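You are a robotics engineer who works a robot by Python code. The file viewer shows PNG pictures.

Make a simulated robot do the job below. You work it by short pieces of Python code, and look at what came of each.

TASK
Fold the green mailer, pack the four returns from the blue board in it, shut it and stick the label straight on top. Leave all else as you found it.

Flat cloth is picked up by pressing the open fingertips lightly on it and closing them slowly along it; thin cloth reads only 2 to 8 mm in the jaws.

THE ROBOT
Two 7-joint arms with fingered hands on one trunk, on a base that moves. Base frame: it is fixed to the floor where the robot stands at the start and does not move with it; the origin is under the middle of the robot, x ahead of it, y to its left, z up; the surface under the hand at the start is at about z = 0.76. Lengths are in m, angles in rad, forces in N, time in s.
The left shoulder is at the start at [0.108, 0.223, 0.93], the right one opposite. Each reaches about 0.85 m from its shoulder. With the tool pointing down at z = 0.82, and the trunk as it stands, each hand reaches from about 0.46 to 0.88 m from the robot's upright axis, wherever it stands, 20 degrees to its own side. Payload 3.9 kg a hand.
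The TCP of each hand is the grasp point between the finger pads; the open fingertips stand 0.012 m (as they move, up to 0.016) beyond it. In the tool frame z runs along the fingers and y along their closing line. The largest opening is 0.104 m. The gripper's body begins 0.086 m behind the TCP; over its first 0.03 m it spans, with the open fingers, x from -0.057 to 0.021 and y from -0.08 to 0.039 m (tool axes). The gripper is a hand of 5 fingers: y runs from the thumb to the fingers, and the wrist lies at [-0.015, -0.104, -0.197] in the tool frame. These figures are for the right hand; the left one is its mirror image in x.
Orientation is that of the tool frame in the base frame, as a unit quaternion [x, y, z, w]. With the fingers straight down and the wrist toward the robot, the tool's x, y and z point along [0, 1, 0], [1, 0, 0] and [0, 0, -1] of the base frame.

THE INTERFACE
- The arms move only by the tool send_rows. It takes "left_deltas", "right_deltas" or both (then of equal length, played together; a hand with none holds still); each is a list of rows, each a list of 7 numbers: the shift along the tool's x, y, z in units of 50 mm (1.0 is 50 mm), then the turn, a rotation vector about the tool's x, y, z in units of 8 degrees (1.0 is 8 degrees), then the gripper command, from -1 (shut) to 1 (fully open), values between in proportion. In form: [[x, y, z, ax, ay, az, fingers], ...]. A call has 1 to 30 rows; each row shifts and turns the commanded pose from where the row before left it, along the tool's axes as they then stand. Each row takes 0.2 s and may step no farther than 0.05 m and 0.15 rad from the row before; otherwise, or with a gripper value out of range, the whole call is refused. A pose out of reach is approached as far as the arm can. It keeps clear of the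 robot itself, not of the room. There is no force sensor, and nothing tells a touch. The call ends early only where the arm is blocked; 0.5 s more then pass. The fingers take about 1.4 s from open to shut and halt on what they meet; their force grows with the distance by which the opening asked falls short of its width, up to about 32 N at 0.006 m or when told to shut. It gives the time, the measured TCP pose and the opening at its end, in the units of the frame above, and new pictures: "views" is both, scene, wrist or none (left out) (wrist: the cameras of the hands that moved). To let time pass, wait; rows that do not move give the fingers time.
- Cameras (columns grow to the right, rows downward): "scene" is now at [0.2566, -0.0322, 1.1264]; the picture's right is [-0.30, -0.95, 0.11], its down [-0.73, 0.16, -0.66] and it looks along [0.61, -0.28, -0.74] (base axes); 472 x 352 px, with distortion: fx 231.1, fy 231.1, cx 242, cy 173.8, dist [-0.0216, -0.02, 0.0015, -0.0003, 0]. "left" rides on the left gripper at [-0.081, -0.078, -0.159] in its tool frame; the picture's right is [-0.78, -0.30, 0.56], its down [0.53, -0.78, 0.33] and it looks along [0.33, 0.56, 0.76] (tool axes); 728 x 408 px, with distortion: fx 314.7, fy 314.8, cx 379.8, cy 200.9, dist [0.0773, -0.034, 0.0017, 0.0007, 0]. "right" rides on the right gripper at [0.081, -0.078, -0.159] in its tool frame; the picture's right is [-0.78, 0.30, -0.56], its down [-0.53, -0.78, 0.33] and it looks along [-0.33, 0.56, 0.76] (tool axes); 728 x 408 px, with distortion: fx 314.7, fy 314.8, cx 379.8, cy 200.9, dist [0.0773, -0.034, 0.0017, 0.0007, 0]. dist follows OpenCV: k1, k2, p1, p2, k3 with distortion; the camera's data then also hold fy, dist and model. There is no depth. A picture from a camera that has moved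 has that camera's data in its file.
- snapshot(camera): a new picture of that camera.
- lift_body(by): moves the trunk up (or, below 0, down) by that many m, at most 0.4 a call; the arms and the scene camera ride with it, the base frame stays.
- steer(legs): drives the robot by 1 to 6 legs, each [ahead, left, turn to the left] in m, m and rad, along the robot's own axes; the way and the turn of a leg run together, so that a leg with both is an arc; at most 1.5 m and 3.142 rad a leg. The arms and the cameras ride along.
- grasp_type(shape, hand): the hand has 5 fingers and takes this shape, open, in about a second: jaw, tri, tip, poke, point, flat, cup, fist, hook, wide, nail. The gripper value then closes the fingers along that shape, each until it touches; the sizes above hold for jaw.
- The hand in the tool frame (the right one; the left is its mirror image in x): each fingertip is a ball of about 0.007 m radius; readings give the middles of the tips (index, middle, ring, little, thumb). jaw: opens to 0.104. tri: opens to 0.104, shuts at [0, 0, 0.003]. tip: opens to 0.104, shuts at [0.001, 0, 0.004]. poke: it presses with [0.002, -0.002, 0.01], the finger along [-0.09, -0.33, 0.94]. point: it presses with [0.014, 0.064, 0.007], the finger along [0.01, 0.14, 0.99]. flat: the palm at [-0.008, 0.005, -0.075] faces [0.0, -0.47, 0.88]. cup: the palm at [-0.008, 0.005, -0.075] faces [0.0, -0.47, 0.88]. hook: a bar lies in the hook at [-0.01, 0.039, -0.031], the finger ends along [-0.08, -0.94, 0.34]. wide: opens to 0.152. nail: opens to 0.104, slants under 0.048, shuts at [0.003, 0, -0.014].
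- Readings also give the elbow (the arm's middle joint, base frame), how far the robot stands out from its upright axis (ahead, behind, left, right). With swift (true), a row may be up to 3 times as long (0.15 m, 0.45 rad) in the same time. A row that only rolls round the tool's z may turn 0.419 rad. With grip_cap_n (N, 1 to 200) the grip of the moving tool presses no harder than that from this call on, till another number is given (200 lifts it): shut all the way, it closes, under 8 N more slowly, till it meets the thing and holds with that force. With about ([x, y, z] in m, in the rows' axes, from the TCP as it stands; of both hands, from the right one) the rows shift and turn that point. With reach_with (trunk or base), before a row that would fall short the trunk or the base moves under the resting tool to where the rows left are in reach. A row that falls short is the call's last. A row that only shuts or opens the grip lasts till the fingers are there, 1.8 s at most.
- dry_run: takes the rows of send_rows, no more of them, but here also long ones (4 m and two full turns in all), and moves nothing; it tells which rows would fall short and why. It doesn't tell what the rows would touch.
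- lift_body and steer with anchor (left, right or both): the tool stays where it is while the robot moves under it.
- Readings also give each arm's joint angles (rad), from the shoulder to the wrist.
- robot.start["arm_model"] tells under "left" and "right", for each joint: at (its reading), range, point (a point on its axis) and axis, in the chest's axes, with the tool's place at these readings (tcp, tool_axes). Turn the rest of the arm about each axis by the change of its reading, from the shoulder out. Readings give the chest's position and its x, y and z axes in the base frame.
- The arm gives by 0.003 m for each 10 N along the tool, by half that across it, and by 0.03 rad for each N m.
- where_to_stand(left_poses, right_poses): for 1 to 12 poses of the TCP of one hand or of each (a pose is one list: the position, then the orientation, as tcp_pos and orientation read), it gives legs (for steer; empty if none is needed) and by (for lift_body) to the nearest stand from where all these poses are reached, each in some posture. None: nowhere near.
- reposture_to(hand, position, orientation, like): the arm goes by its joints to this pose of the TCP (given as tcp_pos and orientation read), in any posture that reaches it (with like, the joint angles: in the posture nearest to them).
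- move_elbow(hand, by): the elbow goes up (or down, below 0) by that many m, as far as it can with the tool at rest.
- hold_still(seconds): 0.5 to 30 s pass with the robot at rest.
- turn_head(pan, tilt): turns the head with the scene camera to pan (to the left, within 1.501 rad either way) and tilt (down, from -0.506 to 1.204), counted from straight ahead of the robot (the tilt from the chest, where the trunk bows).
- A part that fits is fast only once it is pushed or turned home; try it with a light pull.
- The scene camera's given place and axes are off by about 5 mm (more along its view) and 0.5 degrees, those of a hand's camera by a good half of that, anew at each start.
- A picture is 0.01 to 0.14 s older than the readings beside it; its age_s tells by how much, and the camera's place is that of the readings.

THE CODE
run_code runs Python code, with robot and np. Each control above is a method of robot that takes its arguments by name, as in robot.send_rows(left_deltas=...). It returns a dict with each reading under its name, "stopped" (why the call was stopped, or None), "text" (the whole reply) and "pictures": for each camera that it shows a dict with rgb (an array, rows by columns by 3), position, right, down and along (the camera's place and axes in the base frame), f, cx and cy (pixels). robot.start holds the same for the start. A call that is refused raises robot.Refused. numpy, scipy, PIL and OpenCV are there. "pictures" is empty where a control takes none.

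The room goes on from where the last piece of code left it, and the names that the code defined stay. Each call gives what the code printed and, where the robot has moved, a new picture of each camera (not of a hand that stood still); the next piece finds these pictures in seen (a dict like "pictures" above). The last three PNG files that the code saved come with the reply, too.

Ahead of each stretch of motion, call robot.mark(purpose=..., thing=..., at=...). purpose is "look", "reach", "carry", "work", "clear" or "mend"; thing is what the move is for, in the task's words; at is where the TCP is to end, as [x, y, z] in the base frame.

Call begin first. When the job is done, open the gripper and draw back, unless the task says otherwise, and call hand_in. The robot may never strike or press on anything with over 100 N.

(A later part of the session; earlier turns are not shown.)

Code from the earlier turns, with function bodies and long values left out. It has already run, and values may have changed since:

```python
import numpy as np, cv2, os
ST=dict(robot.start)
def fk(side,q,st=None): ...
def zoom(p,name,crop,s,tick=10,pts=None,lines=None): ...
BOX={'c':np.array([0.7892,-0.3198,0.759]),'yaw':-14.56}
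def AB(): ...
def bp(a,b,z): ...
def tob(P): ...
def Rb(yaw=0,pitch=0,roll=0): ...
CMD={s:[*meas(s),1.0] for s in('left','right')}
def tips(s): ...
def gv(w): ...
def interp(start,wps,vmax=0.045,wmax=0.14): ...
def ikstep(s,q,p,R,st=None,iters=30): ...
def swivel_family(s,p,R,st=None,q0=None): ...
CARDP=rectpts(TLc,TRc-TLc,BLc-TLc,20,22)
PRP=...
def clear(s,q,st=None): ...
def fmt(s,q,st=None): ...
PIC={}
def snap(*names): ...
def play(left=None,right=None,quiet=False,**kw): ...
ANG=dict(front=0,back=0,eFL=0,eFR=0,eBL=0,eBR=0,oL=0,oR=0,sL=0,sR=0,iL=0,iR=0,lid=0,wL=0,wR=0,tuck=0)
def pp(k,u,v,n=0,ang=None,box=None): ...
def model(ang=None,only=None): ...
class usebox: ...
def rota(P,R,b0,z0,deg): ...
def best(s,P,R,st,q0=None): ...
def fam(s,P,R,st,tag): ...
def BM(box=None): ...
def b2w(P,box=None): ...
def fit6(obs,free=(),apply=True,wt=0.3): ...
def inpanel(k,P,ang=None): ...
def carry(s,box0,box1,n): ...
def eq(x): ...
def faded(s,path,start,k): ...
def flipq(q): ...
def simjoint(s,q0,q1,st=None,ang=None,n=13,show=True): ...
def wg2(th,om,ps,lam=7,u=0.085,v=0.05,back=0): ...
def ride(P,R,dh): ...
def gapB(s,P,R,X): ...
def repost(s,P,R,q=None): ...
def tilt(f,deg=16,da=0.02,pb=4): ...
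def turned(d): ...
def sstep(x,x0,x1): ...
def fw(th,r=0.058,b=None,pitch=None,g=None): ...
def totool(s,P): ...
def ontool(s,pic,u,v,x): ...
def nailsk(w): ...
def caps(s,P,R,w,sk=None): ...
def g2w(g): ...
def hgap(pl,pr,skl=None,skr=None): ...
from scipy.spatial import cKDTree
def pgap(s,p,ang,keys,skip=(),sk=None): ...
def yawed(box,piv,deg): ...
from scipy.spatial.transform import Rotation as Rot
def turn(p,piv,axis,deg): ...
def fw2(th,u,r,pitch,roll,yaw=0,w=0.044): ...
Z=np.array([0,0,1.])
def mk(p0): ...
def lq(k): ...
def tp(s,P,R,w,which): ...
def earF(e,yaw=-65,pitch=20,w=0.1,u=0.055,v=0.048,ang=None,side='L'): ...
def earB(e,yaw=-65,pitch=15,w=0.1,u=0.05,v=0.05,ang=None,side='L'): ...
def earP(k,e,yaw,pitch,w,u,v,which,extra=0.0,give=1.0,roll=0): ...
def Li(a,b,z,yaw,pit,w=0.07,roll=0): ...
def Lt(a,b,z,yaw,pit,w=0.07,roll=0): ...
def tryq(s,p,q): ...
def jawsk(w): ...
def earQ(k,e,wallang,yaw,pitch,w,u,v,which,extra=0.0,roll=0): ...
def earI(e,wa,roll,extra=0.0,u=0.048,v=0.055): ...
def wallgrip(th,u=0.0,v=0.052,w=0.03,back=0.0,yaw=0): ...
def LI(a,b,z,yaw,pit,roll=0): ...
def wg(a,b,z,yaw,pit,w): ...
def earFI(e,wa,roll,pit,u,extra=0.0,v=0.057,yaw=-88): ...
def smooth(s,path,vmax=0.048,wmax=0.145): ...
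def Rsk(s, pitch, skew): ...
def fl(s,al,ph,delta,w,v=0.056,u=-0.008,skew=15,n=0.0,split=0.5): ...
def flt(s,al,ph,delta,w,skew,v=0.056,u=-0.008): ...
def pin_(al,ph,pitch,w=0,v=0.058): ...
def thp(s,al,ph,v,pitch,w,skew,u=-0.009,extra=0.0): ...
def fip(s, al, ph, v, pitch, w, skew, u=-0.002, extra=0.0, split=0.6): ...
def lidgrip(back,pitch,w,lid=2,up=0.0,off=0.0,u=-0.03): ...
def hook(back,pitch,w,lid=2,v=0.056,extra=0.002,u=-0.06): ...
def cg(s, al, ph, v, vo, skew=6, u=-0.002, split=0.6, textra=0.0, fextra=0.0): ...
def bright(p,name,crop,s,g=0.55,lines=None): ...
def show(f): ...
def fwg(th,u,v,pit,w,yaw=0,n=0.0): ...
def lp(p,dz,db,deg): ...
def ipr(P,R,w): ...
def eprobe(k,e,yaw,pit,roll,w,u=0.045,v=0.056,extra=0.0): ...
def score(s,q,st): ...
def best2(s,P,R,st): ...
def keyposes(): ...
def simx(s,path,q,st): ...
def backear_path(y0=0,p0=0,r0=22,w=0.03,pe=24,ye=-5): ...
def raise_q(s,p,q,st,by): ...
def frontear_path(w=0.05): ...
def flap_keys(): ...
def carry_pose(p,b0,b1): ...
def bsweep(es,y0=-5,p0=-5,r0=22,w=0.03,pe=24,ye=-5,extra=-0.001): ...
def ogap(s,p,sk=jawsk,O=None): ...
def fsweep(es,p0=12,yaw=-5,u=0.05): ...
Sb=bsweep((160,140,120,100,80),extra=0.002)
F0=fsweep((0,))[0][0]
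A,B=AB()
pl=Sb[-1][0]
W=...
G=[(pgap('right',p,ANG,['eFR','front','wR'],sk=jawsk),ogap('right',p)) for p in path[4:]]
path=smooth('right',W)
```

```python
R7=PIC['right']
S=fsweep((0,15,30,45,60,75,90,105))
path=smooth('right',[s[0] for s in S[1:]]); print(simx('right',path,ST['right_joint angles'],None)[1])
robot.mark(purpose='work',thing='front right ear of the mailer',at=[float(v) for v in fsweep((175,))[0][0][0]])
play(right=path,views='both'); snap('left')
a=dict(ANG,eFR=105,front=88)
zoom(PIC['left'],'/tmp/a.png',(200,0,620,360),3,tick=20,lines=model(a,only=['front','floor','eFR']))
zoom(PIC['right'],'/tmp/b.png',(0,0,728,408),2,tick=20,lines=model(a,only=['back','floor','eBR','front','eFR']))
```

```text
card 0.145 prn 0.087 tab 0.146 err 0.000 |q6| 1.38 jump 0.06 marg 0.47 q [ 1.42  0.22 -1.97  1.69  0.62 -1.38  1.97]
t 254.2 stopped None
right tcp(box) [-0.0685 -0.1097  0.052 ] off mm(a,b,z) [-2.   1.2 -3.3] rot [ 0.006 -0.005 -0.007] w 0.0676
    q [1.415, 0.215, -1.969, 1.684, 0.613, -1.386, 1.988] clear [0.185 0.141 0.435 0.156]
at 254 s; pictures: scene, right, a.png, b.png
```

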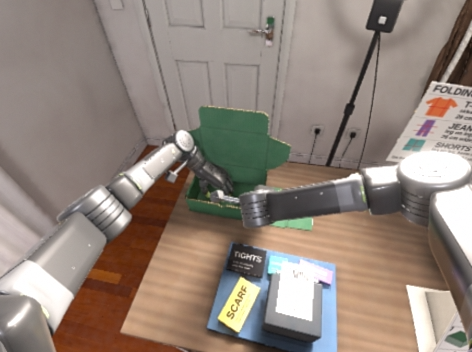

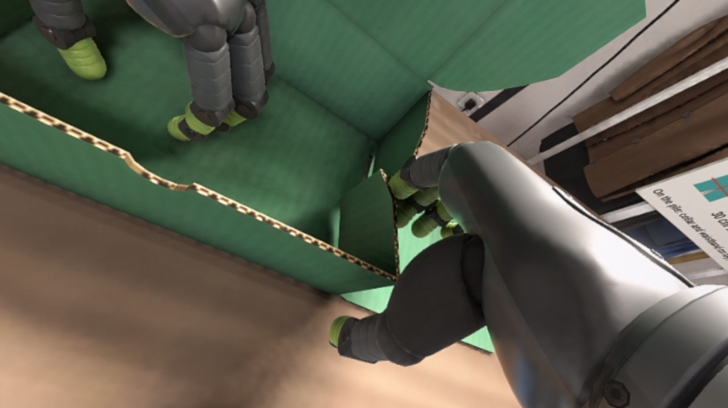

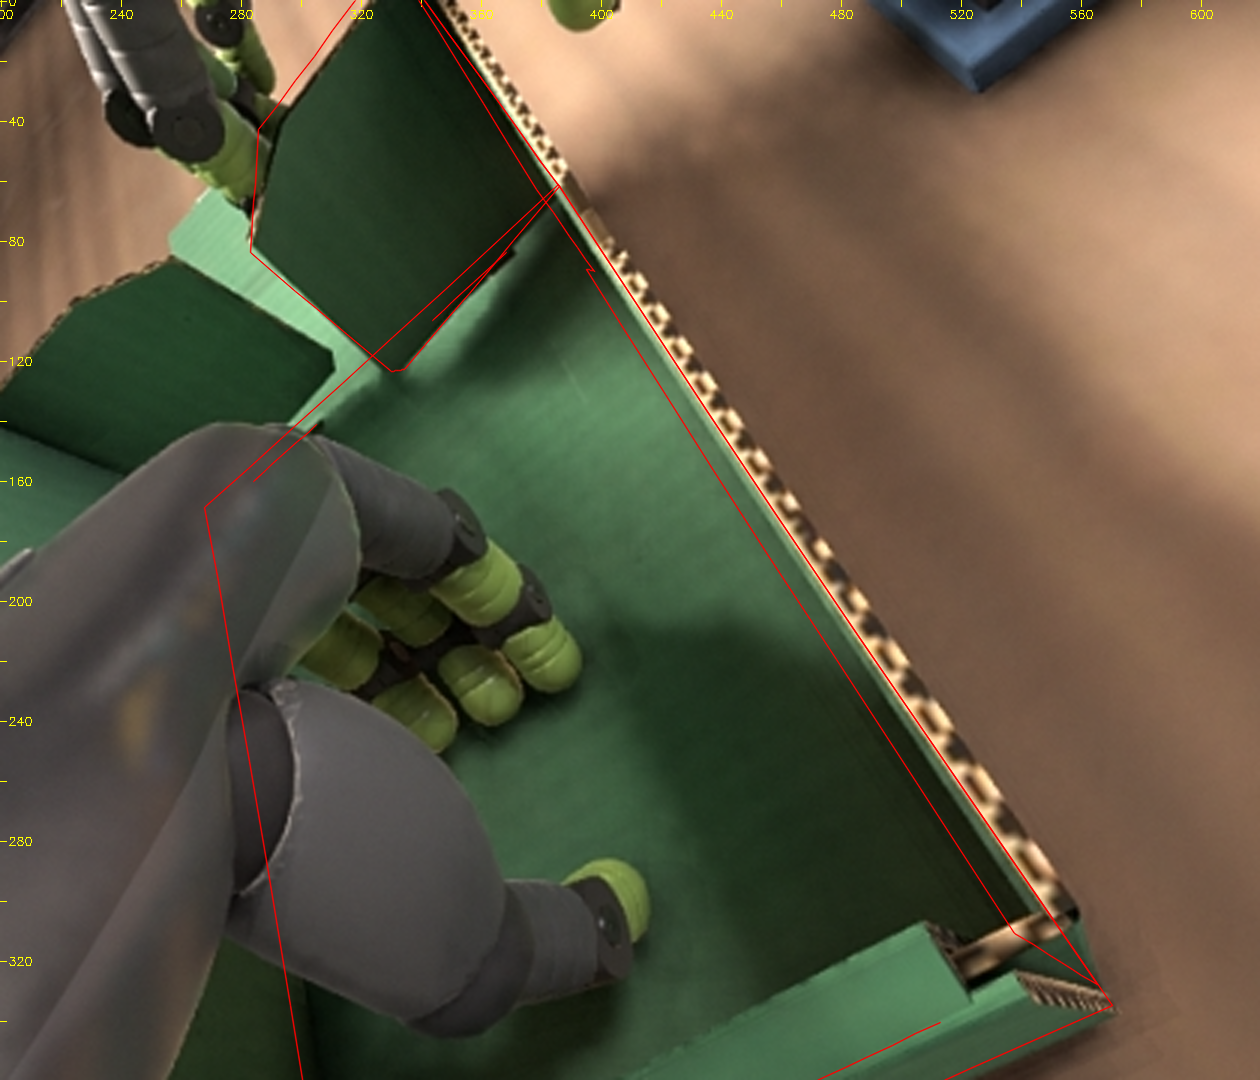

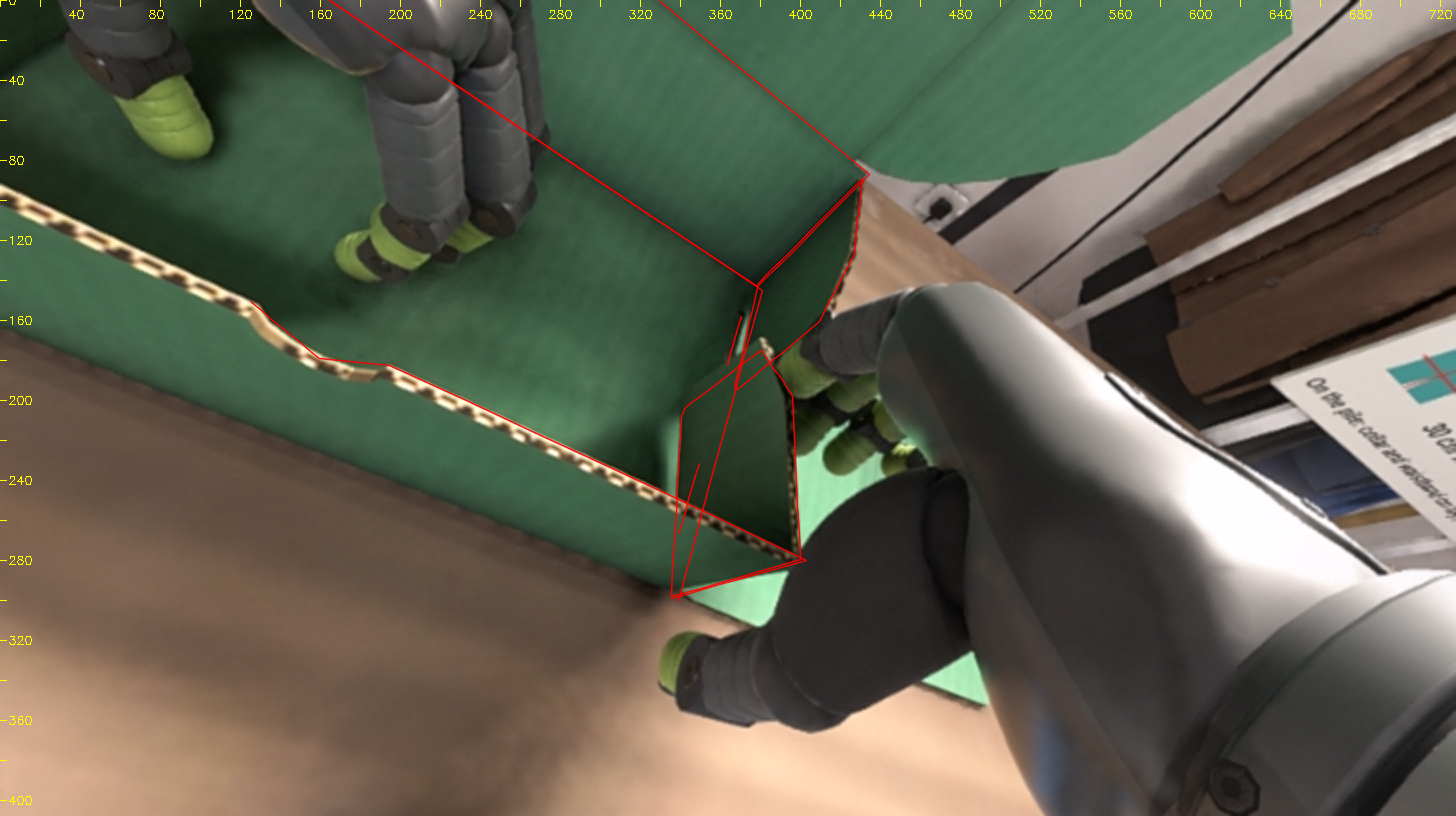

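```python
S=fsweep((120,135,150,160,168))
ANG['front']=84.5
Rf=Rb(-3,3,0); Pf=pp('front',-0.115+0.055-0.006,0.052,0.0028)
path=smooth('right',[s[0] for s in S]+[(Pf,Rf,gv(0.010)),(Pf,Rf,gv(0.004))])
print([np.round(tob(p[0]),4) for p in path],[round(g2w(p[2]),3) for p in path])
print(simx('right',path,ST['right_joint angles'],None)[1], hgap(CMD['left'],path[-1],jawsk,jawsk))
play(right=path,grip_cap_n=15,views='both'); snap('left')
a=dict(ANG,eFR=175)
zoom(PIC['left'],'/tmp/a.png',(200,0,520,200),4,tick=20,lines=model(a,only=['front','floor','eFR']))
print(inpanel('front',tips('right')))
```

```text
[array([-0.0712, -0.0968,  0.0572]), array([-0.0737, -0.0845,  0.0583]), array([-0.0787, -0.0746,  0.0578]), array([-0.0812, -0.0698,  0.0571]), array([-0.0834, -0.0671,  0.0564]), array([-0.0806, -0.066 ,  0.054 ]), array([-0.0806, -0.066 ,  0.054 ])] [0.066, 0.055, 0.045, 0.034, 0.024, 0.01, 0.004]
card 0.193 prn 0.149 tab 0.158 err 0.000 |q6| 1.38 jump 0.06 marg 0.51 q [ 1.41  0.11 -1.95  1.61  0.65 -1.39  1.96] (0.065, 'i', 'i')
t 256.4 stopped None
right tcp(box) [-0.0822 -0.064   0.052 ] off mm(a,b,z) [-1.6  2.  -2. ] rot [ 0.008  0.003 -0.009] w 0.0218
    q [1.4, 0.103, -1.946, 1.604, 0.654, -1.391, 1.963] clear [0.21  0.152 0.451 0.157]
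[[-0.0585  0.0457  0.0178]
 [-0.0753  0.046   0.015 ]
 [-0.0932  0.0497  0.0161]
 [-0.1071  0.0603  0.0173]
 [-0.063   0.0511 -0.004 ]]
at 256 s; pictures: scene, right, a.png
```

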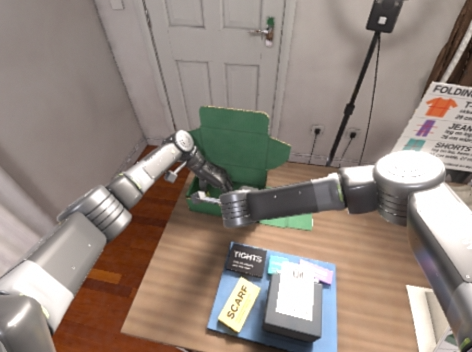

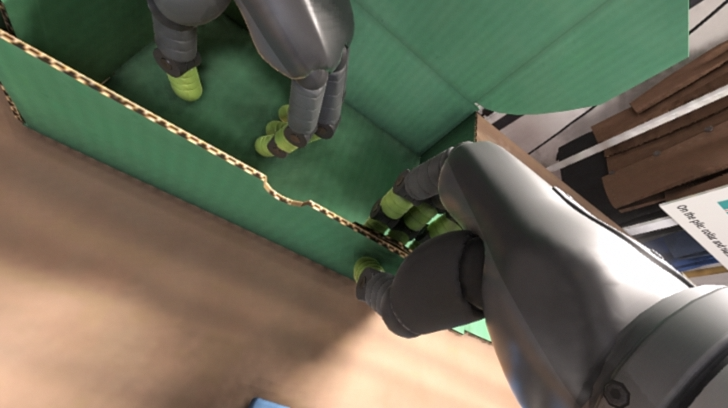

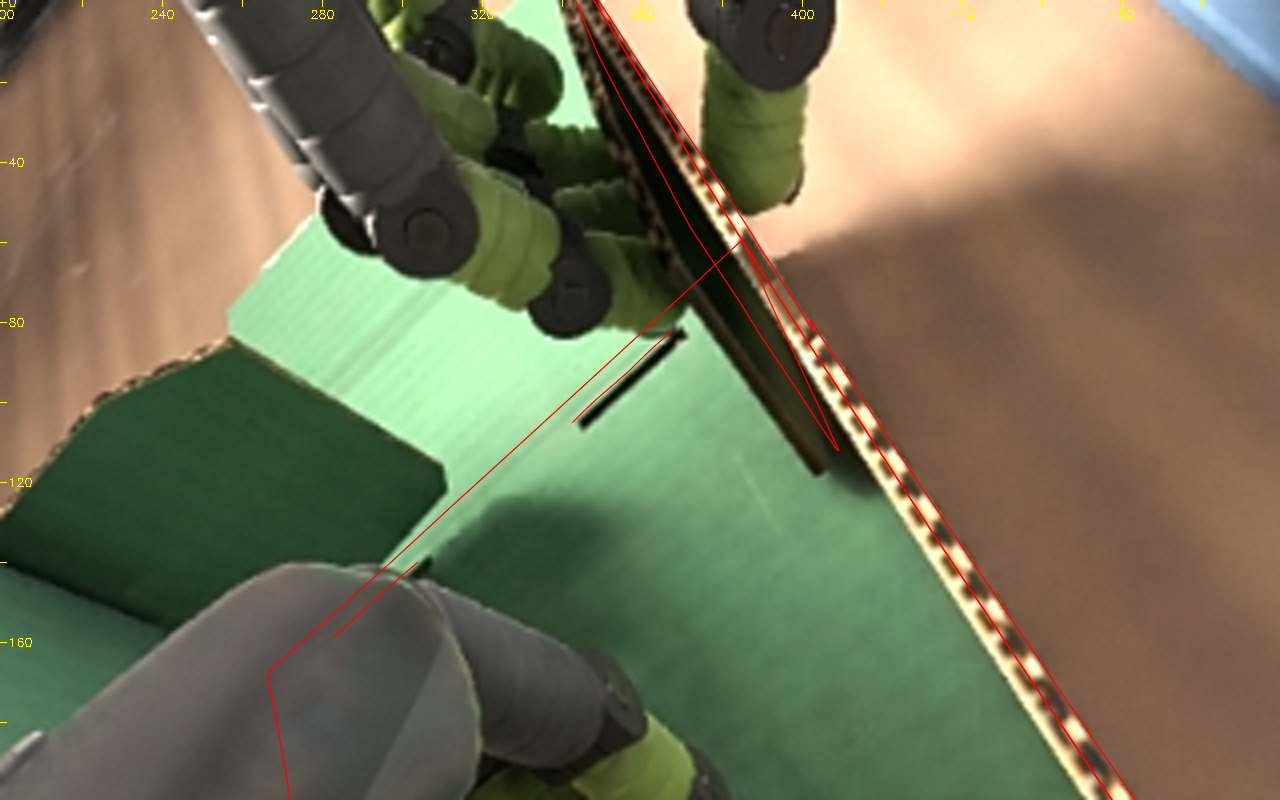

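```python
p=CMD['right']; A,B=AB()
play(right=[(p[0]+0.0015*A,p[1],-1.0),(p[0]+0.0015*A,p[1],-1.0)],grip_cap_n=200,views='none'); snap('left')
zoom(PIC['left'],'/tmp/a.png',(300,0,460,140),6,tick=20,lines=model(dict(ANG,eFR=175),only=['front','eFR']))
print(inpanel('front',tips('right')))
```

```text
t 257.3 stopped None
right tcp(box) [-0.0805 -0.0657  0.0518] off mm(a,b,z) [-1.4  0.3 -2.2] rot [ 0.007  0.    -0.002] w 0.0146
    q [1.4, 0.105, -1.946, 1.599, 0.651, -1.384, 1.957] clear [0.209 0.153 0.451 0.157]
[[-0.0616  0.0458  0.0173]
 [-0.0786  0.0455  0.0165]
 [-0.0931  0.0489  0.0144]
 [-0.1086  0.0604  0.0144]
 [-0.0642  0.0513 -0.0009]]
at 257 s; pictures: scene, right, a.png
```

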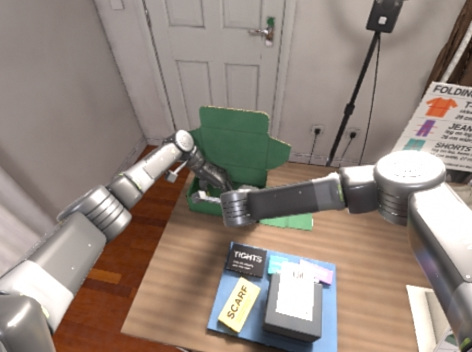

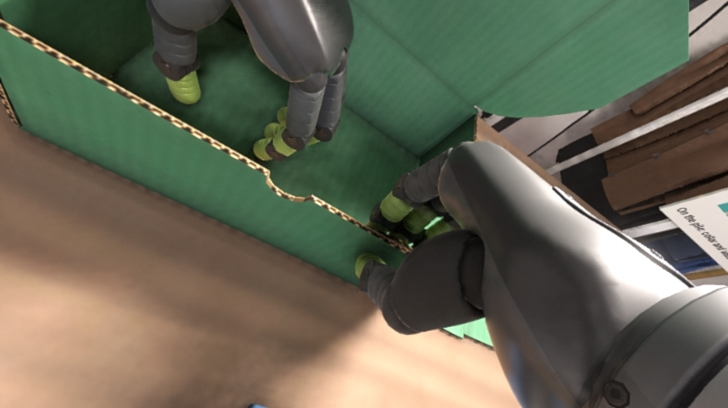

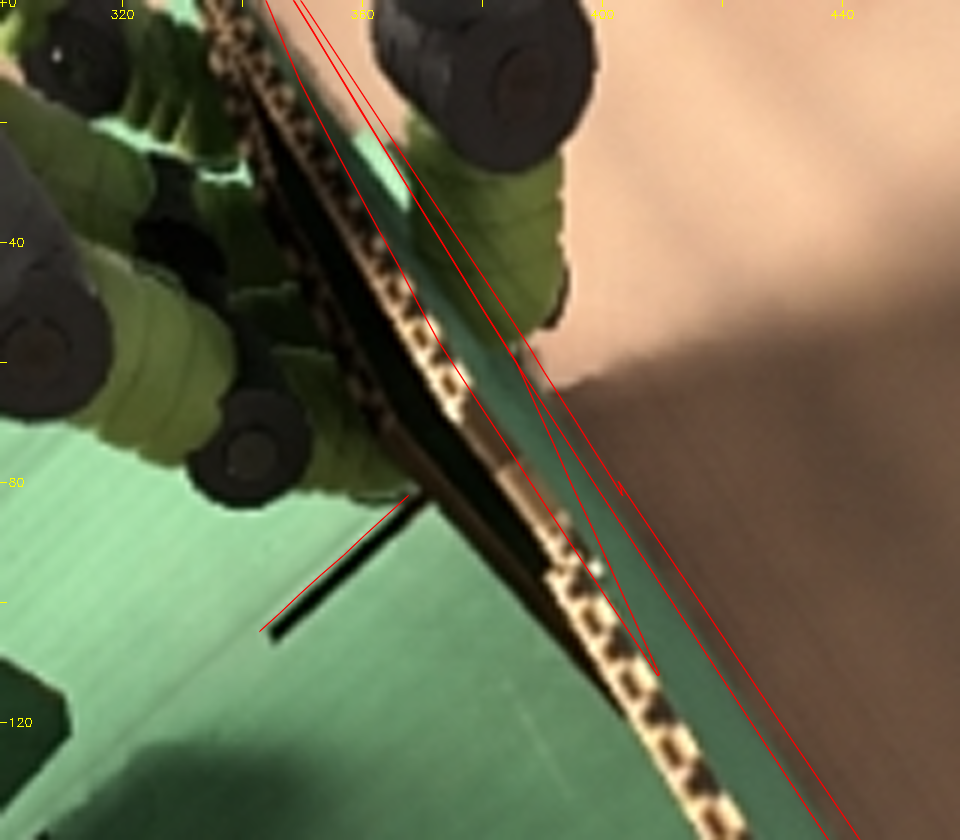

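```python
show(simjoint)
def tilted(box,deg):
    # roll the box about its left bottom edge: right side goes up
    A_=BM(box)[:,0]; piv=box['c']+0.120*BM(box)[:,1]; M=Rot.from_rotvec(-np.radians(deg)*A_).as_matrix()
    return dict(c=piv+M@(box['c']-piv),yaw=box['yaw'],rx=box.get('rx',0)-deg,ry=0)
FB=dict(BOX); FB['rx']=0; FB['ry']=0
def flapR(th,al,ph,pitch,w,v=0.056,u=-0.008,skew=8,n=0.0,split=0.55):
    a=dict(ANG,oR=al,sR=ph*split,iR=ph*(1-split))
    P=pp('iR',u,v,n,a,tilted(FB,th)); return (P,Rsk('right',pitch,skew),gv(w) if w>0 else -1.0),a
for th,pit,sk in ((13,57,8),(13,52,8),(13,52,0),(15,52,8)):
    p,a=flapR(th,0,0,pit,0.04,skew=sk); print(th,pit,sk,np.round(tob(p[0]),3),ogap('right',p,O=CARDP))
    f=swivel_family('right',p[0],p[1],None,[0.5,0.1,0.3,1.05,1.4,-1.6,-1.85])
    for q in f[4::2]: print('    ',fmt('right',q))
```

```text
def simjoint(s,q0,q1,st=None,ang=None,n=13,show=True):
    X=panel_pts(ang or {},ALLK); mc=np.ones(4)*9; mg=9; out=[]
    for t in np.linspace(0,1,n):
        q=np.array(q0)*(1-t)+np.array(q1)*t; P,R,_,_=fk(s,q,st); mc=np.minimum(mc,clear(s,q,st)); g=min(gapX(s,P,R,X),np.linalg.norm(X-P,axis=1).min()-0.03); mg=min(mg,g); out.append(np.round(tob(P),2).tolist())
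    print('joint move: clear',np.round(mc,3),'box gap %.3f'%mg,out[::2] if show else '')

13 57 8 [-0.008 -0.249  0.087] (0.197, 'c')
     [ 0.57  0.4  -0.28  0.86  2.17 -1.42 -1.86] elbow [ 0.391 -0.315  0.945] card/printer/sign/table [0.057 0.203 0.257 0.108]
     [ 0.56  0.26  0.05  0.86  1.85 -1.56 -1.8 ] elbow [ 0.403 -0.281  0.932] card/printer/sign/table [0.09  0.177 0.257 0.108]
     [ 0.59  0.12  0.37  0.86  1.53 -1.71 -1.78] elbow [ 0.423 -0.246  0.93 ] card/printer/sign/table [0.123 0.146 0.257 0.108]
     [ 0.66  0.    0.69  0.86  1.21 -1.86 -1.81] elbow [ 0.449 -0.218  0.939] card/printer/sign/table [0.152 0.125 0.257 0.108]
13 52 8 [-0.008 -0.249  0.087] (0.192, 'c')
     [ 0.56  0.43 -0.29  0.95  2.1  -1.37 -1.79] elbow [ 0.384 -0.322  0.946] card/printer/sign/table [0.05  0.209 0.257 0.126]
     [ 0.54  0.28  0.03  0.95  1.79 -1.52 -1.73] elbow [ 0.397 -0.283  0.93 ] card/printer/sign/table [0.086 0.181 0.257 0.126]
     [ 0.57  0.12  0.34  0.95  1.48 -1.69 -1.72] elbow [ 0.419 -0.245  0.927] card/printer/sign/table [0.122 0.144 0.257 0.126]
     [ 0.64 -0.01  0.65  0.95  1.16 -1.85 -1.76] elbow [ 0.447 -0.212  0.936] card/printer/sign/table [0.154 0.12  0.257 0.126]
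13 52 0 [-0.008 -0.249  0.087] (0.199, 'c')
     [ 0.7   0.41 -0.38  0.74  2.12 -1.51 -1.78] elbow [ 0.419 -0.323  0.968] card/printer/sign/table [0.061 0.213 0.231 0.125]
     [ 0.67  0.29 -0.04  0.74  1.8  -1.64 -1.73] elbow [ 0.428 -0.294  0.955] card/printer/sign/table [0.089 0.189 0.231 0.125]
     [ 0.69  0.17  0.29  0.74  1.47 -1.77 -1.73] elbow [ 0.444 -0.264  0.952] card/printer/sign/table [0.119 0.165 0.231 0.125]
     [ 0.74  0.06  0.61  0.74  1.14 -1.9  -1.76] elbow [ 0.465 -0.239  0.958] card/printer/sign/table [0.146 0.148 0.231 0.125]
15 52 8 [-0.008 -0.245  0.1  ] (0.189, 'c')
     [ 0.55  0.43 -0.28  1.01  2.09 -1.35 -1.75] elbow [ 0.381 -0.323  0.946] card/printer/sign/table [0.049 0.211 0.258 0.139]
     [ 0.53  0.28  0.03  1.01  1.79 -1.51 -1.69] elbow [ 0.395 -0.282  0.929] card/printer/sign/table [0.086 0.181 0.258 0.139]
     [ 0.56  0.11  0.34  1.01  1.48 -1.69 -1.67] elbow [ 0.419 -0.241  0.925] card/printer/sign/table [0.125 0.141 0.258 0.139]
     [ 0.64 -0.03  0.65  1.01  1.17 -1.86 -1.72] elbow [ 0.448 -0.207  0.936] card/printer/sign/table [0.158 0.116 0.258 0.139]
at 257 s; pictures: none, as the robot has not moved
```

```python
A,B=AB()
ANG.update(eFR=90,eBR=90,front=84.5,back=85.5)
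def thumbR(al,ph,pitch,w,v=0.056,u=-0.008,skew=8,extra=0.0,split=0.58):
    a=dict(ANG,oR=al,sR=ph*split,iR=ph*(1-split)); R=Rsk('right',pitch,skew)
    return (pp('iR',u,v,-0.008-extra,a,FB)-R@np.array([0,-w/2-0.008,0.002]),R,gv(w)),a
P0,_=flapR(13,0,0,54,0.04)
H0=(P0[0]-0.055*B+0.012*Z,P0[1],gv(0.04))
RAISE=[(13,0,0,54),(10,7,2,52),(7,15,4,48),(4,24,8,42),(2,33,13,34),(0,43,20,24),(0,52,28,13),(0,61,37,2),(0,69,46,-8),(0,76,55,-16)]
RW=[flapR(*k,0)[0] for k in RAISE]
TW=[thumbR(al,ph,p,w)[0] for al,ph,p,w in ((82,58,-16,0.02),(88,62,-14,0.035),(90,72,-11,0.045),(90,84,-8,0.045),(90,86,-8,0.03),(90,86,-8,0.005))]
CW=[cg('right',90,ph,v,vo,skew=4)[0] for ph,v,vo in ((88,0.055,0.075),(95,0.053,0.055),(115,0.053,0.05),(135,0.053,0.042),(158,0.053,0.034),(180,0.053,0.03))]
f=swivel_family('right',H0[0],H0[1],None,[0.5,0.1,0.3,1.05,1.4,-1.6,-1.85])
for q in f[5:]: print(fmt('right',q))
for q in f[7:11]:
    print(np.round(q,2)); 
    p1=interp(H0,[P0]+RW); q1,t=simx('right',p1,q,None); print('   raise',t)
    p2=interp(p1[-1],TW); q2,t=simx('right',p2,q1,None); print('   thumb',t)
    p3=interp(p2[-1],CW); q3,t=simx('right',p3,q2,None); print('   roll ',t)
```

```text
[ 0.57  0.43 -0.09  0.87  2.02 -1.55 -1.78] elbow [ 0.383 -0.326  0.949] card/printer/sign/table [0.04  0.231 0.249 0.132]
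[ 0.57  0.36  0.07  0.87  1.86 -1.62 -1.76] elbow [ 0.392 -0.309  0.942] card/printer/sign/table [0.056 0.212 0.249 0.132]
[ 0.58  0.29  0.23  0.87  1.7  -1.7  -1.74] elbow [ 0.403 -0.292  0.938] card/printer/sign/table [0.072 0.192 0.249 0.132]
[ 0.6   0.22  0.39  0.87  1.54 -1.78 -1.73] elbow [ 0.415 -0.276  0.937] card/printer/sign/table [0.089 0.175 0.249 0.132]
[ 0.63  0.15  0.54  0.87  1.38 -1.86 -1.74] elbow [ 0.429 -0.261  0.94 ] card/printer/sign/table [0.105 0.16  0.249 0.132]
[ 0.68  0.1   0.7   0.87  1.21 -1.93 -1.77] elbow [ 0.444 -0.248  0.945] card/printer/sign/table [0.118 0.15  0.249 0.132]
[ 0.58  0.29  0.23  0.87  1.7  -1.7  -1.74]
   raise card 0.088 prn 0.158 tab 0.120 err 0.000 |q6| 1.49 jump 0.13 marg 0.35 q [ 0.93 -0.01 -0.6   1.21  0.69 -1.63 -0.85]
   thumb card 0.222 prn 0.153 tab 0.206 err 0.000 |q6| 1.42 jump 0.08 marg 0.27 q [ 0.89 -0.08 -0.58  1.1   0.71 -1.45 -0.89]
   roll  card 0.170 prn 0.114 tab 0.142 err 0.000 |q6| 1.32 jump 0.10 marg 0.36 q [ 0.79  0.02 -0.56  1.09  0.75 -1.44 -0.99]
[ 0.6   0.22  0.39  0.87  1.54 -1.78 -1.73]
   raise card 0.106 prn 0.131 tab 0.120 err 0.000 |q6| 1.60 jump 0.12 marg 0.27 q [ 0.88 -0.1  -0.45  1.21  0.54 -1.7  -0.94]
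   thumb card 0.241 prn 0.144 tab 0.206 err 0.000 |q6| 1.47 jump 0.08 marg 0.20 q [ 0.84 -0.16 -0.43  1.1   0.56 -1.51 -0.97]
   roll  card 0.198 prn 0.104 tab 0.142 err 0.000 |q6| 1.42 jump 0.10 marg 0.28 q [ 0.75 -0.06 -0.4   1.09  0.6  -1.5  -1.07]
[ 0.63  0.15  0.54  0.87  1.38 -1.86 -1.74]
   raise card 0.122 prn 0.109 tab 0.120 err 0.000 |q6| 1.71 jump 0.12 marg 0.19 q [ 0.84 -0.19 -0.31  1.21  0.38 -1.74 -1.03]
   thumb card 0.259 prn 0.141 tab 0.206 err 0.000 |q6| 1.52 jump 0.08 marg 0.12 q [ 0.81 -0.25 -0.28  1.1   0.42 -1.55 -1.06]
   roll  card 0.225 prn 0.095 tab 0.142 err 0.000 |q6| 1.50 jump 0.10 marg 0.19 q [ 0.72 -0.14 -0.24  1.09  0.45 -1.55 -1.15]
[ 0.68  0.1   0.7   0.87  1.21 -1.93 -1.77]
   raise card 0.136 prn 0.099 tab 0.120 err 0.000 |q6| 1.77 jump 0.12 marg 0.11 q [ 0.82 -0.28 -0.17  1.21  0.22 -1.77 -1.14]
   thumb card 0.279 prn 0.143 tab 0.206 err 0.000 |q6| 1.55 jump 0.08 marg 0.04 q [ 0.79 -0.34 -0.13  1.1   0.27 -1.59 -1.15]
   roll  card 0.249 prn 0.099 tab 0.142 err 0.000 |q6| 1.56 jump 0.10 marg 0.09 q [ 0.71 -0.23 -0.09  1.09  0.3  -1.58 -1.24]
at 257 s; pictures: none, as the robot has not moved
```

```python
def lwall(box,dp=0,a=-0.02,z=0.06,w=0,skew=6,dz=0):
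    # left pinch on the left wall of (possibly tilted) box
    th=-box.get('rx',0)
    with usebox(dict(box,rx=0)): R=Rsk('left',th+dp,skew)
    return (b2w(np.array([a,0.1150,z]),box)+dz*Z,R,gv(w) if w>0 else -1.0)
for sh in (0,0.03):
    FBs=dict(FB,c=FB['c']+sh*B)
    for th,dp in ((0,-4),(13,6)):
        for sk in (4,10):
            p=lwall(tilted(FBs,th),dp,skew=sk); q,e=ikstep('left',ST['left_joint angles'],p[0],p[1]); print(sh,th,dp,sk,np.round(tob(p[0]),3),'err %.4f'%e,fmt('left',q))
T1=wg(-0.05,-0.15,0.135,-3,5,0.045)
qT,_=ikstep('right',ST['right_joint angles'],T1[0],T1[1])
for off in (0.0,0.028):
    H0=(P0[0]-off*B+0.006*Z,P0[1],gv(0.04))
    f=swivel_family('right',H0[0],H0[1],None,[0.5,0.1,0.3,1.05,1.4,-1.6,-1.85])
    for q in f[8:]:
        print(off,fmt('right',q))
    qH=min(f,key=lambda q:abs(q[5]+1.80))
    simjoint('right',qT,qH,ang=ANG)
    for t in np.linspace(0,1,9):
        q=qT*(1-t)+qH*t; P,R,_,_=fk('right',q); print('   ',np.round(tob(P),3),np.round(clear('right',q),3),hgap(CMD['left'],(P,R,gv(0.04)),jawsk,jawsk),pgap('right',(P,R,gv(0.04)),ANG,['front','eFR','eBR','wR','lid'],sk=jawsk),ogap('right',(P,R,gv(0.04))))
```

```text
0 0 -4 4 [-0.02   0.115  0.06 ] err 0.0000 [ 1.03  0.51 -0.94  0.96 -1.59  1.39  1.66] elbow [0.654 0.354 1.046] card/printer/sign/table [0.705 0.385 0.714 0.169]
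0 0 -4 10 [-0.02   0.115  0.06 ] err 0.0000 [ 0.97  0.57 -0.92  1.09 -1.61  1.3   1.66] elbow [0.643 0.376 1.037] card/printer/sign/table [0.705 0.379 0.718 0.169]
0 13 6 4 [-0.02   0.129  0.06 ] err 0.0000 [ 1.05  0.43 -0.76  0.49 -1.31  1.56  1.26] elbow [0.66  0.33  1.046] card/printer/sign/table [0.703 0.419 0.765 0.149]
0 13 6 10 [-0.02   0.129  0.06 ] err 0.0002 [ 0.94  0.52 -0.72  0.73 -1.29  1.45  1.29] elbow [0.641 0.362 1.026] card/printer/sign/table [0.705 0.421 0.768 0.15 ]
0.03 0 -4 4 [-0.02   0.145  0.06 ] err 0.0000 [ 1.04  0.53 -0.92  0.89 -1.57  1.42  1.59] elbow [0.655 0.361 1.051] card/printer/sign/table [0.705 0.41  0.742 0.169]
0.03 0 -4 10 [-0.02   0.145  0.06 ] err 0.0000 [ 0.98  0.6  -0.9   1.04 -1.58  1.33  1.59] elbow [0.643 0.384 1.042] card/printer/sign/table [0.705 0.404 0.746 0.169]
0.03 13 6 4 [-0.02   0.159  0.06 ] err 0.0008 [ 1.18  0.35 -0.78  0.13 -1.34  1.65  1.05] elbow [0.678 0.299 1.079] card/printer/sign/table [0.699 0.42  0.793 0.15 ]
0.03 13 6 10 [-0.02   0.159  0.06 ] err 0.0000 [ 0.99  0.51 -0.72  0.58 -1.29  1.51  1.2 ] elbow [0.649 0.358 1.039] card/printer/sign/table [0.705 0.428 0.797 0.149]
0.0 [ 0.57  0.12  0.35  0.94  1.5  -1.7  -1.72] elbow [ 0.42  -0.244  0.927] card/printer/sign/table [0.123 0.143 0.257 0.126]
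0.0 [ 0.61  0.05  0.51  0.94  1.34 -1.78 -1.73] elbow [ 0.434 -0.227  0.93 ] card/printer/sign/table [0.14  0.129 0.257 0.126]
0.0 [ 0.65 -0.01  0.67  0.94  1.18 -1.86 -1.76] elbow [ 0.448 -0.213  0.937] card/printer/sign/table [0.154 0.121 0.257 0.126]
0.0 [ 0.7  -0.07  0.82  0.94  1.02 -1.93 -1.8 ] elbow [ 0.463 -0.2    0.946] card/printer/sign/table [0.166 0.118 0.257 0.126]
joint move: clear [0.14  0.129 0.236 0.126] box gap 0.035 [[-0.05, -0.15, 0.14], [-0.04, -0.1, 0.18], [-0.03, -0.09, 0.22], [-0.02, -0.11, 0.23], [0.0, -0.15, 0.21], [0.01, -0.2, 0.16], [-0.01, -0.25, 0.09]]
    [-0.05  -0.15   0.135] [0.191 0.2   0.426 0.238] (0.152, 'p', 'itip') {'front': (0.053, 'ttip'), 'eFR': (0.053, 'ttip'), 'eBR': (0.074, 'itip'), 'wR': (0.095, 'i'), 'lid': (0.102, 'i')} (0.143, 't')
    [-0.046 -0.108  0.17 ] [0.173 0.245 0.426 0.277] (0.118, 'p', 'itip') {'front': (0.081, 'ttip'), 'eFR': (0.079, 'mtip'), 'eBR': (0.093, 'mtip'), 'wR': (0.086, 'l'), 'lid': (0.088, 'r')} (0.173, 'ttip')
    [-0.039 -0.089  0.203] [0.158 0.289 0.433 0.312] (0.117, 'p', 'itip') {'front': (0.118, 'ttip'), 'eFR': (0.112, 'mtip'), 'eBR': (0.119, 'rtip'), 'wR': (0.072, 'l'), 'lid': (0.072, 'l')} (0.202, 'ttip')
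    [-0.029 -0.092  0.226] [0.146 0.273 0.436 0.326] (0.132, 'p', 'itip') {'front': (0.145, 'ttip'), 'eFR': (0.135, 'mtip'), 'eBR': (0.135, 'rtip'), 'wR': (0.062, 'l'), 'lid': (0.061, 'l')} (0.226, 'ttip')
    [-0.015 -0.111  0.233] [0.14  0.239 0.409 0.293] (0.148, 'p', 'itip') {'front': (0.157, 'ttip'), 'eFR': (0.143, 'mtip'), 'eBR': (0.137, 'rtip'), 'wR': (0.049, 'l'), 'lid': (0.047, 'l')} (0.238, 'ttip')
    [-0.002 -0.141  0.221] [0.141 0.206 0.337 0.26 ] (0.162, 'p', 'itip') {'front': (0.155, 'ttip'), 'eFR': (0.137, 'mtip'), 'eBR': (0.127, 'rtip'), 'wR': (0.036, 'l'), 'lid': (0.038, 'l')} (0.241, 'ttip')
    [ 0.006 -0.176  0.19 ] [0.146 0.177 0.268 0.228] (0.178, 'p', 'itip') {'front': (0.145, 'itip'), 'eFR': (0.121, 'itip'), 'eBR': (0.11, 'rtip'), 'wR': (0.028, 'l'), 'lid': (0.055, 'l')} (0.235, 'ttip')
    [ 0.004 -0.212  0.146] [0.148 0.151 0.235 0.198] (0.199, 'p', 'mtip') {'front': (0.131, 'itip'), 'eFR': (0.106, 'itip'), 'eBR': (0.1, 'mtip'), 'wR': (0.039, 'l'), 'lid': (0.091, 'rtip')} (0.209, 'c')
    [-0.008 -0.249  0.093] [0.14  0.129 0.257 0.126] (0.229, 'l', 'mtip') {'front': (0.13, 'itip'), 'eFR': (0.113, 'itip'), 'eBR': (0.116, 'mtip'), 'wR': (0.085, 'l'), 'lid': (0.136, 'rtip')} (0.152, 'c')
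0.028 [ 0.59  0.17  0.37  0.9   1.52 -1.74 -1.74] elbow [ 0.418 -0.261  0.932] card/printer/sign/table [0.105 0.159 0.252 0.126]
0.028 [ 0.62  0.1   0.53  0.9   1.36 -1.82 -1.75] elbow [ 0.431 -0.245  0.935] card/printer/sign/table [0.122 0.145 0.252 0.126]
0.028 [ 0.66  0.04  0.68  0.9   1.2  -1.9  -1.77] elbow [ 0.446 -0.231  0.94 ] card/printer/sign/table [0.135 0.135 0.252 0.126]
0.028 [ 0.71 -0.01  0.84  0.9   1.03 -1.96 -1.81] elbow [ 0.461 -0.22   0.949] card/printer/sign/table [0.147 0.131 0.252 0.126]
joint move: clear [0.122 0.145 0.224 0.126] box gap 0.035 [[-0.05, -0.15, 0.14], [-0.04, -0.11, 0.18], [-0.02, -0.1, 0.22], [-0.01, -0.13, 0.23], [0.01, -0.18, 0.21], [0.01, -0.23, 0.16], [-0.01, -0.28, 0.09]]
    [-0.05  -0.15   0.135] [0.191 0.2   0.426 0.238] (0.152, 'p', 'itip') {'front': (0.053, 'ttip'), 'eFR': (0.053, 'ttip'), 'eBR': (0.074, 'itip'), 'wR': (0.095, 'i'), 'lid': (0.102, 'i')} (0.143, 't')
    [-0.042 -0.113  0.171] [0.172 0.248 0.426 0.278] (0.123, 'p', 'itip') {'front': (0.083, 'ttip'), 'eFR': (0.081, 'mtip'), 'eBR': (0.092, 'mtip'), 'wR': (0.083, 'l'), 'lid': (0.086, 'm')} (0.175, 'ttip')
    [-0.032 -0.099  0.203] [0.155 0.292 0.432 0.313] (0.125, 'p', 'itip') {'front': (0.12, 'ttip'), 'eFR': (0.113, 'mtip'), 'eBR': (0.116, 'mtip'), 'wR': (0.068, 'l'), 'lid': (0.067, 'l')} (0.205, 'ttip')
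    [-0.02  -0.107  0.225] [0.141 0.278 0.43  0.328] (0.141, 'p', 'itip') {'front': (0.147, 'ttip'), 'eFR': (0.134, 'mtip'), 'eBR': (0.131, 'mtip'), 'wR': (0.055, 'l'), 'lid': (0.054, 'l')} (0.228, 'ttip')
    [-0.007 -0.131  0.231] [0.132 0.245 0.394 0.296] (0.159, 'p', 'itip') {'front': (0.161, 'ttip'), 'eFR': (0.142, 'mtip'), 'eBR': (0.134, 'mtip'), 'wR': (0.043, 'l'), 'lid': (0.044, 'l')} (0.242, 'ttip')
    [ 0.004 -0.164  0.218] [0.13  0.215 0.316 0.264] (0.178, 'p', 'itip') {'front': (0.161, 'itip'), 'eFR': (0.137, 'itip'), 'eBR': (0.126, 'mtip'), 'wR': (0.032, 'l'), 'lid': (0.047, 'l')} (0.245, 'ttip')
    [ 0.01  -0.202  0.186] [0.133 0.188 0.249 0.232] (0.199, 'p', 'itip') {'front': (0.152, 'itip'), 'eFR': (0.128, 'itip'), 'eBR': (0.116, 'mtip'), 'wR': (0.026, 'l'), 'lid': (0.076, 'r')} (0.237, 'ttip')
    [ 0.006 -0.239  0.143] [0.132 0.164 0.221 0.202] (0.225, 'p', 'mtip') {'front': (0.146, 'itip'), 'eFR': (0.124, 'itip'), 'eBR': (0.117, 'mtip'), 'wR': (0.056, 'l'), 'lid': (0.114, 'rtip')} (0.221, 'c')
    [-0.008 -0.277  0.093] [0.122 0.145 0.252 0.126] (0.257, 'l', 'mtip') {'front': (0.154, 'itip'), 'eFR': (0.14, 'itip'), 'eBR': (0.142, 'mtip'), 'wR': (0.106, 'rtip'), 'lid': (0.161, 'rtip')} (0.173, 'c')
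at 257 s; pictures: none, as the robot has not moved
```

```python
p=CMD['right']
S=fsweep((160,140,120,100,80))
def ex(p,d): return (p[0]+d,p[1],p[2])
W=[(p[0],p[1],gv(0.022))]+[s[0] for s in S]
pl=W[-1]; T1=wg(-0.085,-0.165,0.14,-3,5,0.04)
W+=[(pl[0]-0.018*B+0.02*Z,pl[1],gv(0.06)),T1]
RP=smooth('right',W); print(simx('right',RP,ST['right_joint angles'],None)[1],len(RP))
pc=CMD['left']
Lh=lwall(FB,-4,skew=10,w=0.04)
LW=[(pc[0]+0.012*Z,pc[1],pc[2]),(pc[0]+0.055*Z+0.004*B,pc[1],pc[2]),(bp(-0.017,0.06,0.106),Lh[1],pc[2]),(Lh[0]+0.046*Z-0.01*B,Lh[1],gv(0.04)),(Lh[0]+0.02*Z,Lh[1],gv(0.036)),(Lh[0],Lh[1],gv(0.03))]
LP=[tuple(pc)]*7+smooth('left',LW)
for p_ in LP[7:]: print(np.round(tob(p_[0]),3),pgap('left',p_,ANG,['oL','iL','wL','lid'],sk=jawsk))
print(simx('left',LP,ST['left_joint angles'],None)[1])
robot.mark(purpose='reach',thing='right side flap of the mailer',at=[float(v) for v in P0[0]])
play(left=LP,right=RP,views='both')
zoom(PIC['left'],'/tmp/a.png',(0,0,728,408),2,tick=20,lines=model(only=['front','floor','eFR','eBR','oL']))
zoom(PIC['right'],'/tmp/b.png',(0,0,728,408),2,tick=20,lines=model(only=['back','floor','eBR','front','eFR']))
```

```text
card 0.167 prn 0.128 tab 0.153 err 0.000 |q6| 1.37 jump 0.09 marg 0.51 q [ 1.6   0.43 -1.93  2.01  0.7  -1.46  1.94] 9
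[-0.016  0.046  0.018] {'oL': (0.018, 't'), 'iL': (0.011, 't'), 'wL': (0.03, 'w'), 'lid': (0.044, 'p')}
[-0.016  0.05   0.061] {'oL': (0.021, 't'), 'iL': (0.015, 't'), 'wL': (0.045, 'w'), 'lid': (0.047, 'p')}
[-0.016  0.055  0.084] {'oL': (0.025, 'ttip'), 'iL': (0.018, 'ttip'), 'wL': (0.069, 'p'), 'lid': (0.053, 'l')}
[-0.017  0.06   0.106] {'oL': (0.031, 'ttip'), 'iL': (0.026, 'ttip'), 'wL': (0.082, 'p'), 'lid': (0.057, 'l')}
[-0.02   0.105  0.106] {'oL': (0.022, 'ttip'), 'iL': (0.024, 'ttip'), 'wL': (0.066, 'l'), 'lid': (0.06, 'l')}
[-0.02   0.115  0.08 ] {'oL': (0.014, 'ttip'), 'iL': (0.012, 'itip'), 'wL': (0.06, 'l'), 'lid': (0.058, 'l')}
[-0.02   0.115  0.06 ] {'oL': (0.011, 'ttip'), 'iL': (0.009, 'itip'), 'wL': (0.058, 'l'), 'lid': (0.056, 'l')}
card 0.658 prn 0.335 tab 0.112 err 0.000 |q6| 1.30 jump 0.21 marg 0.58 q [ 0.97  0.57 -0.92  1.09 -1.61  1.3   1.66]
t 261.6 stopped None
left tcp(box) [-0.0199  0.1165  0.0593] off mm(a,b,z) [ 0.1  1.5 -0.7] rot [0.007 0.003 0.003] w 0.0309
    q [0.97, 0.581, -0.922, 1.107, -1.609, 1.3, 1.67] clear [0.705 0.378 0.719 0.168]
right tcp(box) [-0.0861 -0.1643  0.1379] off mm(a,b,z) [-1.1  0.7 -2.1] rot [ 0.005 -0.005 -0.006] w 0.0382
    q [1.588, 0.428, -1.932, 2.014, 0.682, -1.471, 1.955] clear [0.187 0.181 0.426 0.24 ]
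at 262 s; pictures: scene, right, left, a.png, b.png
```

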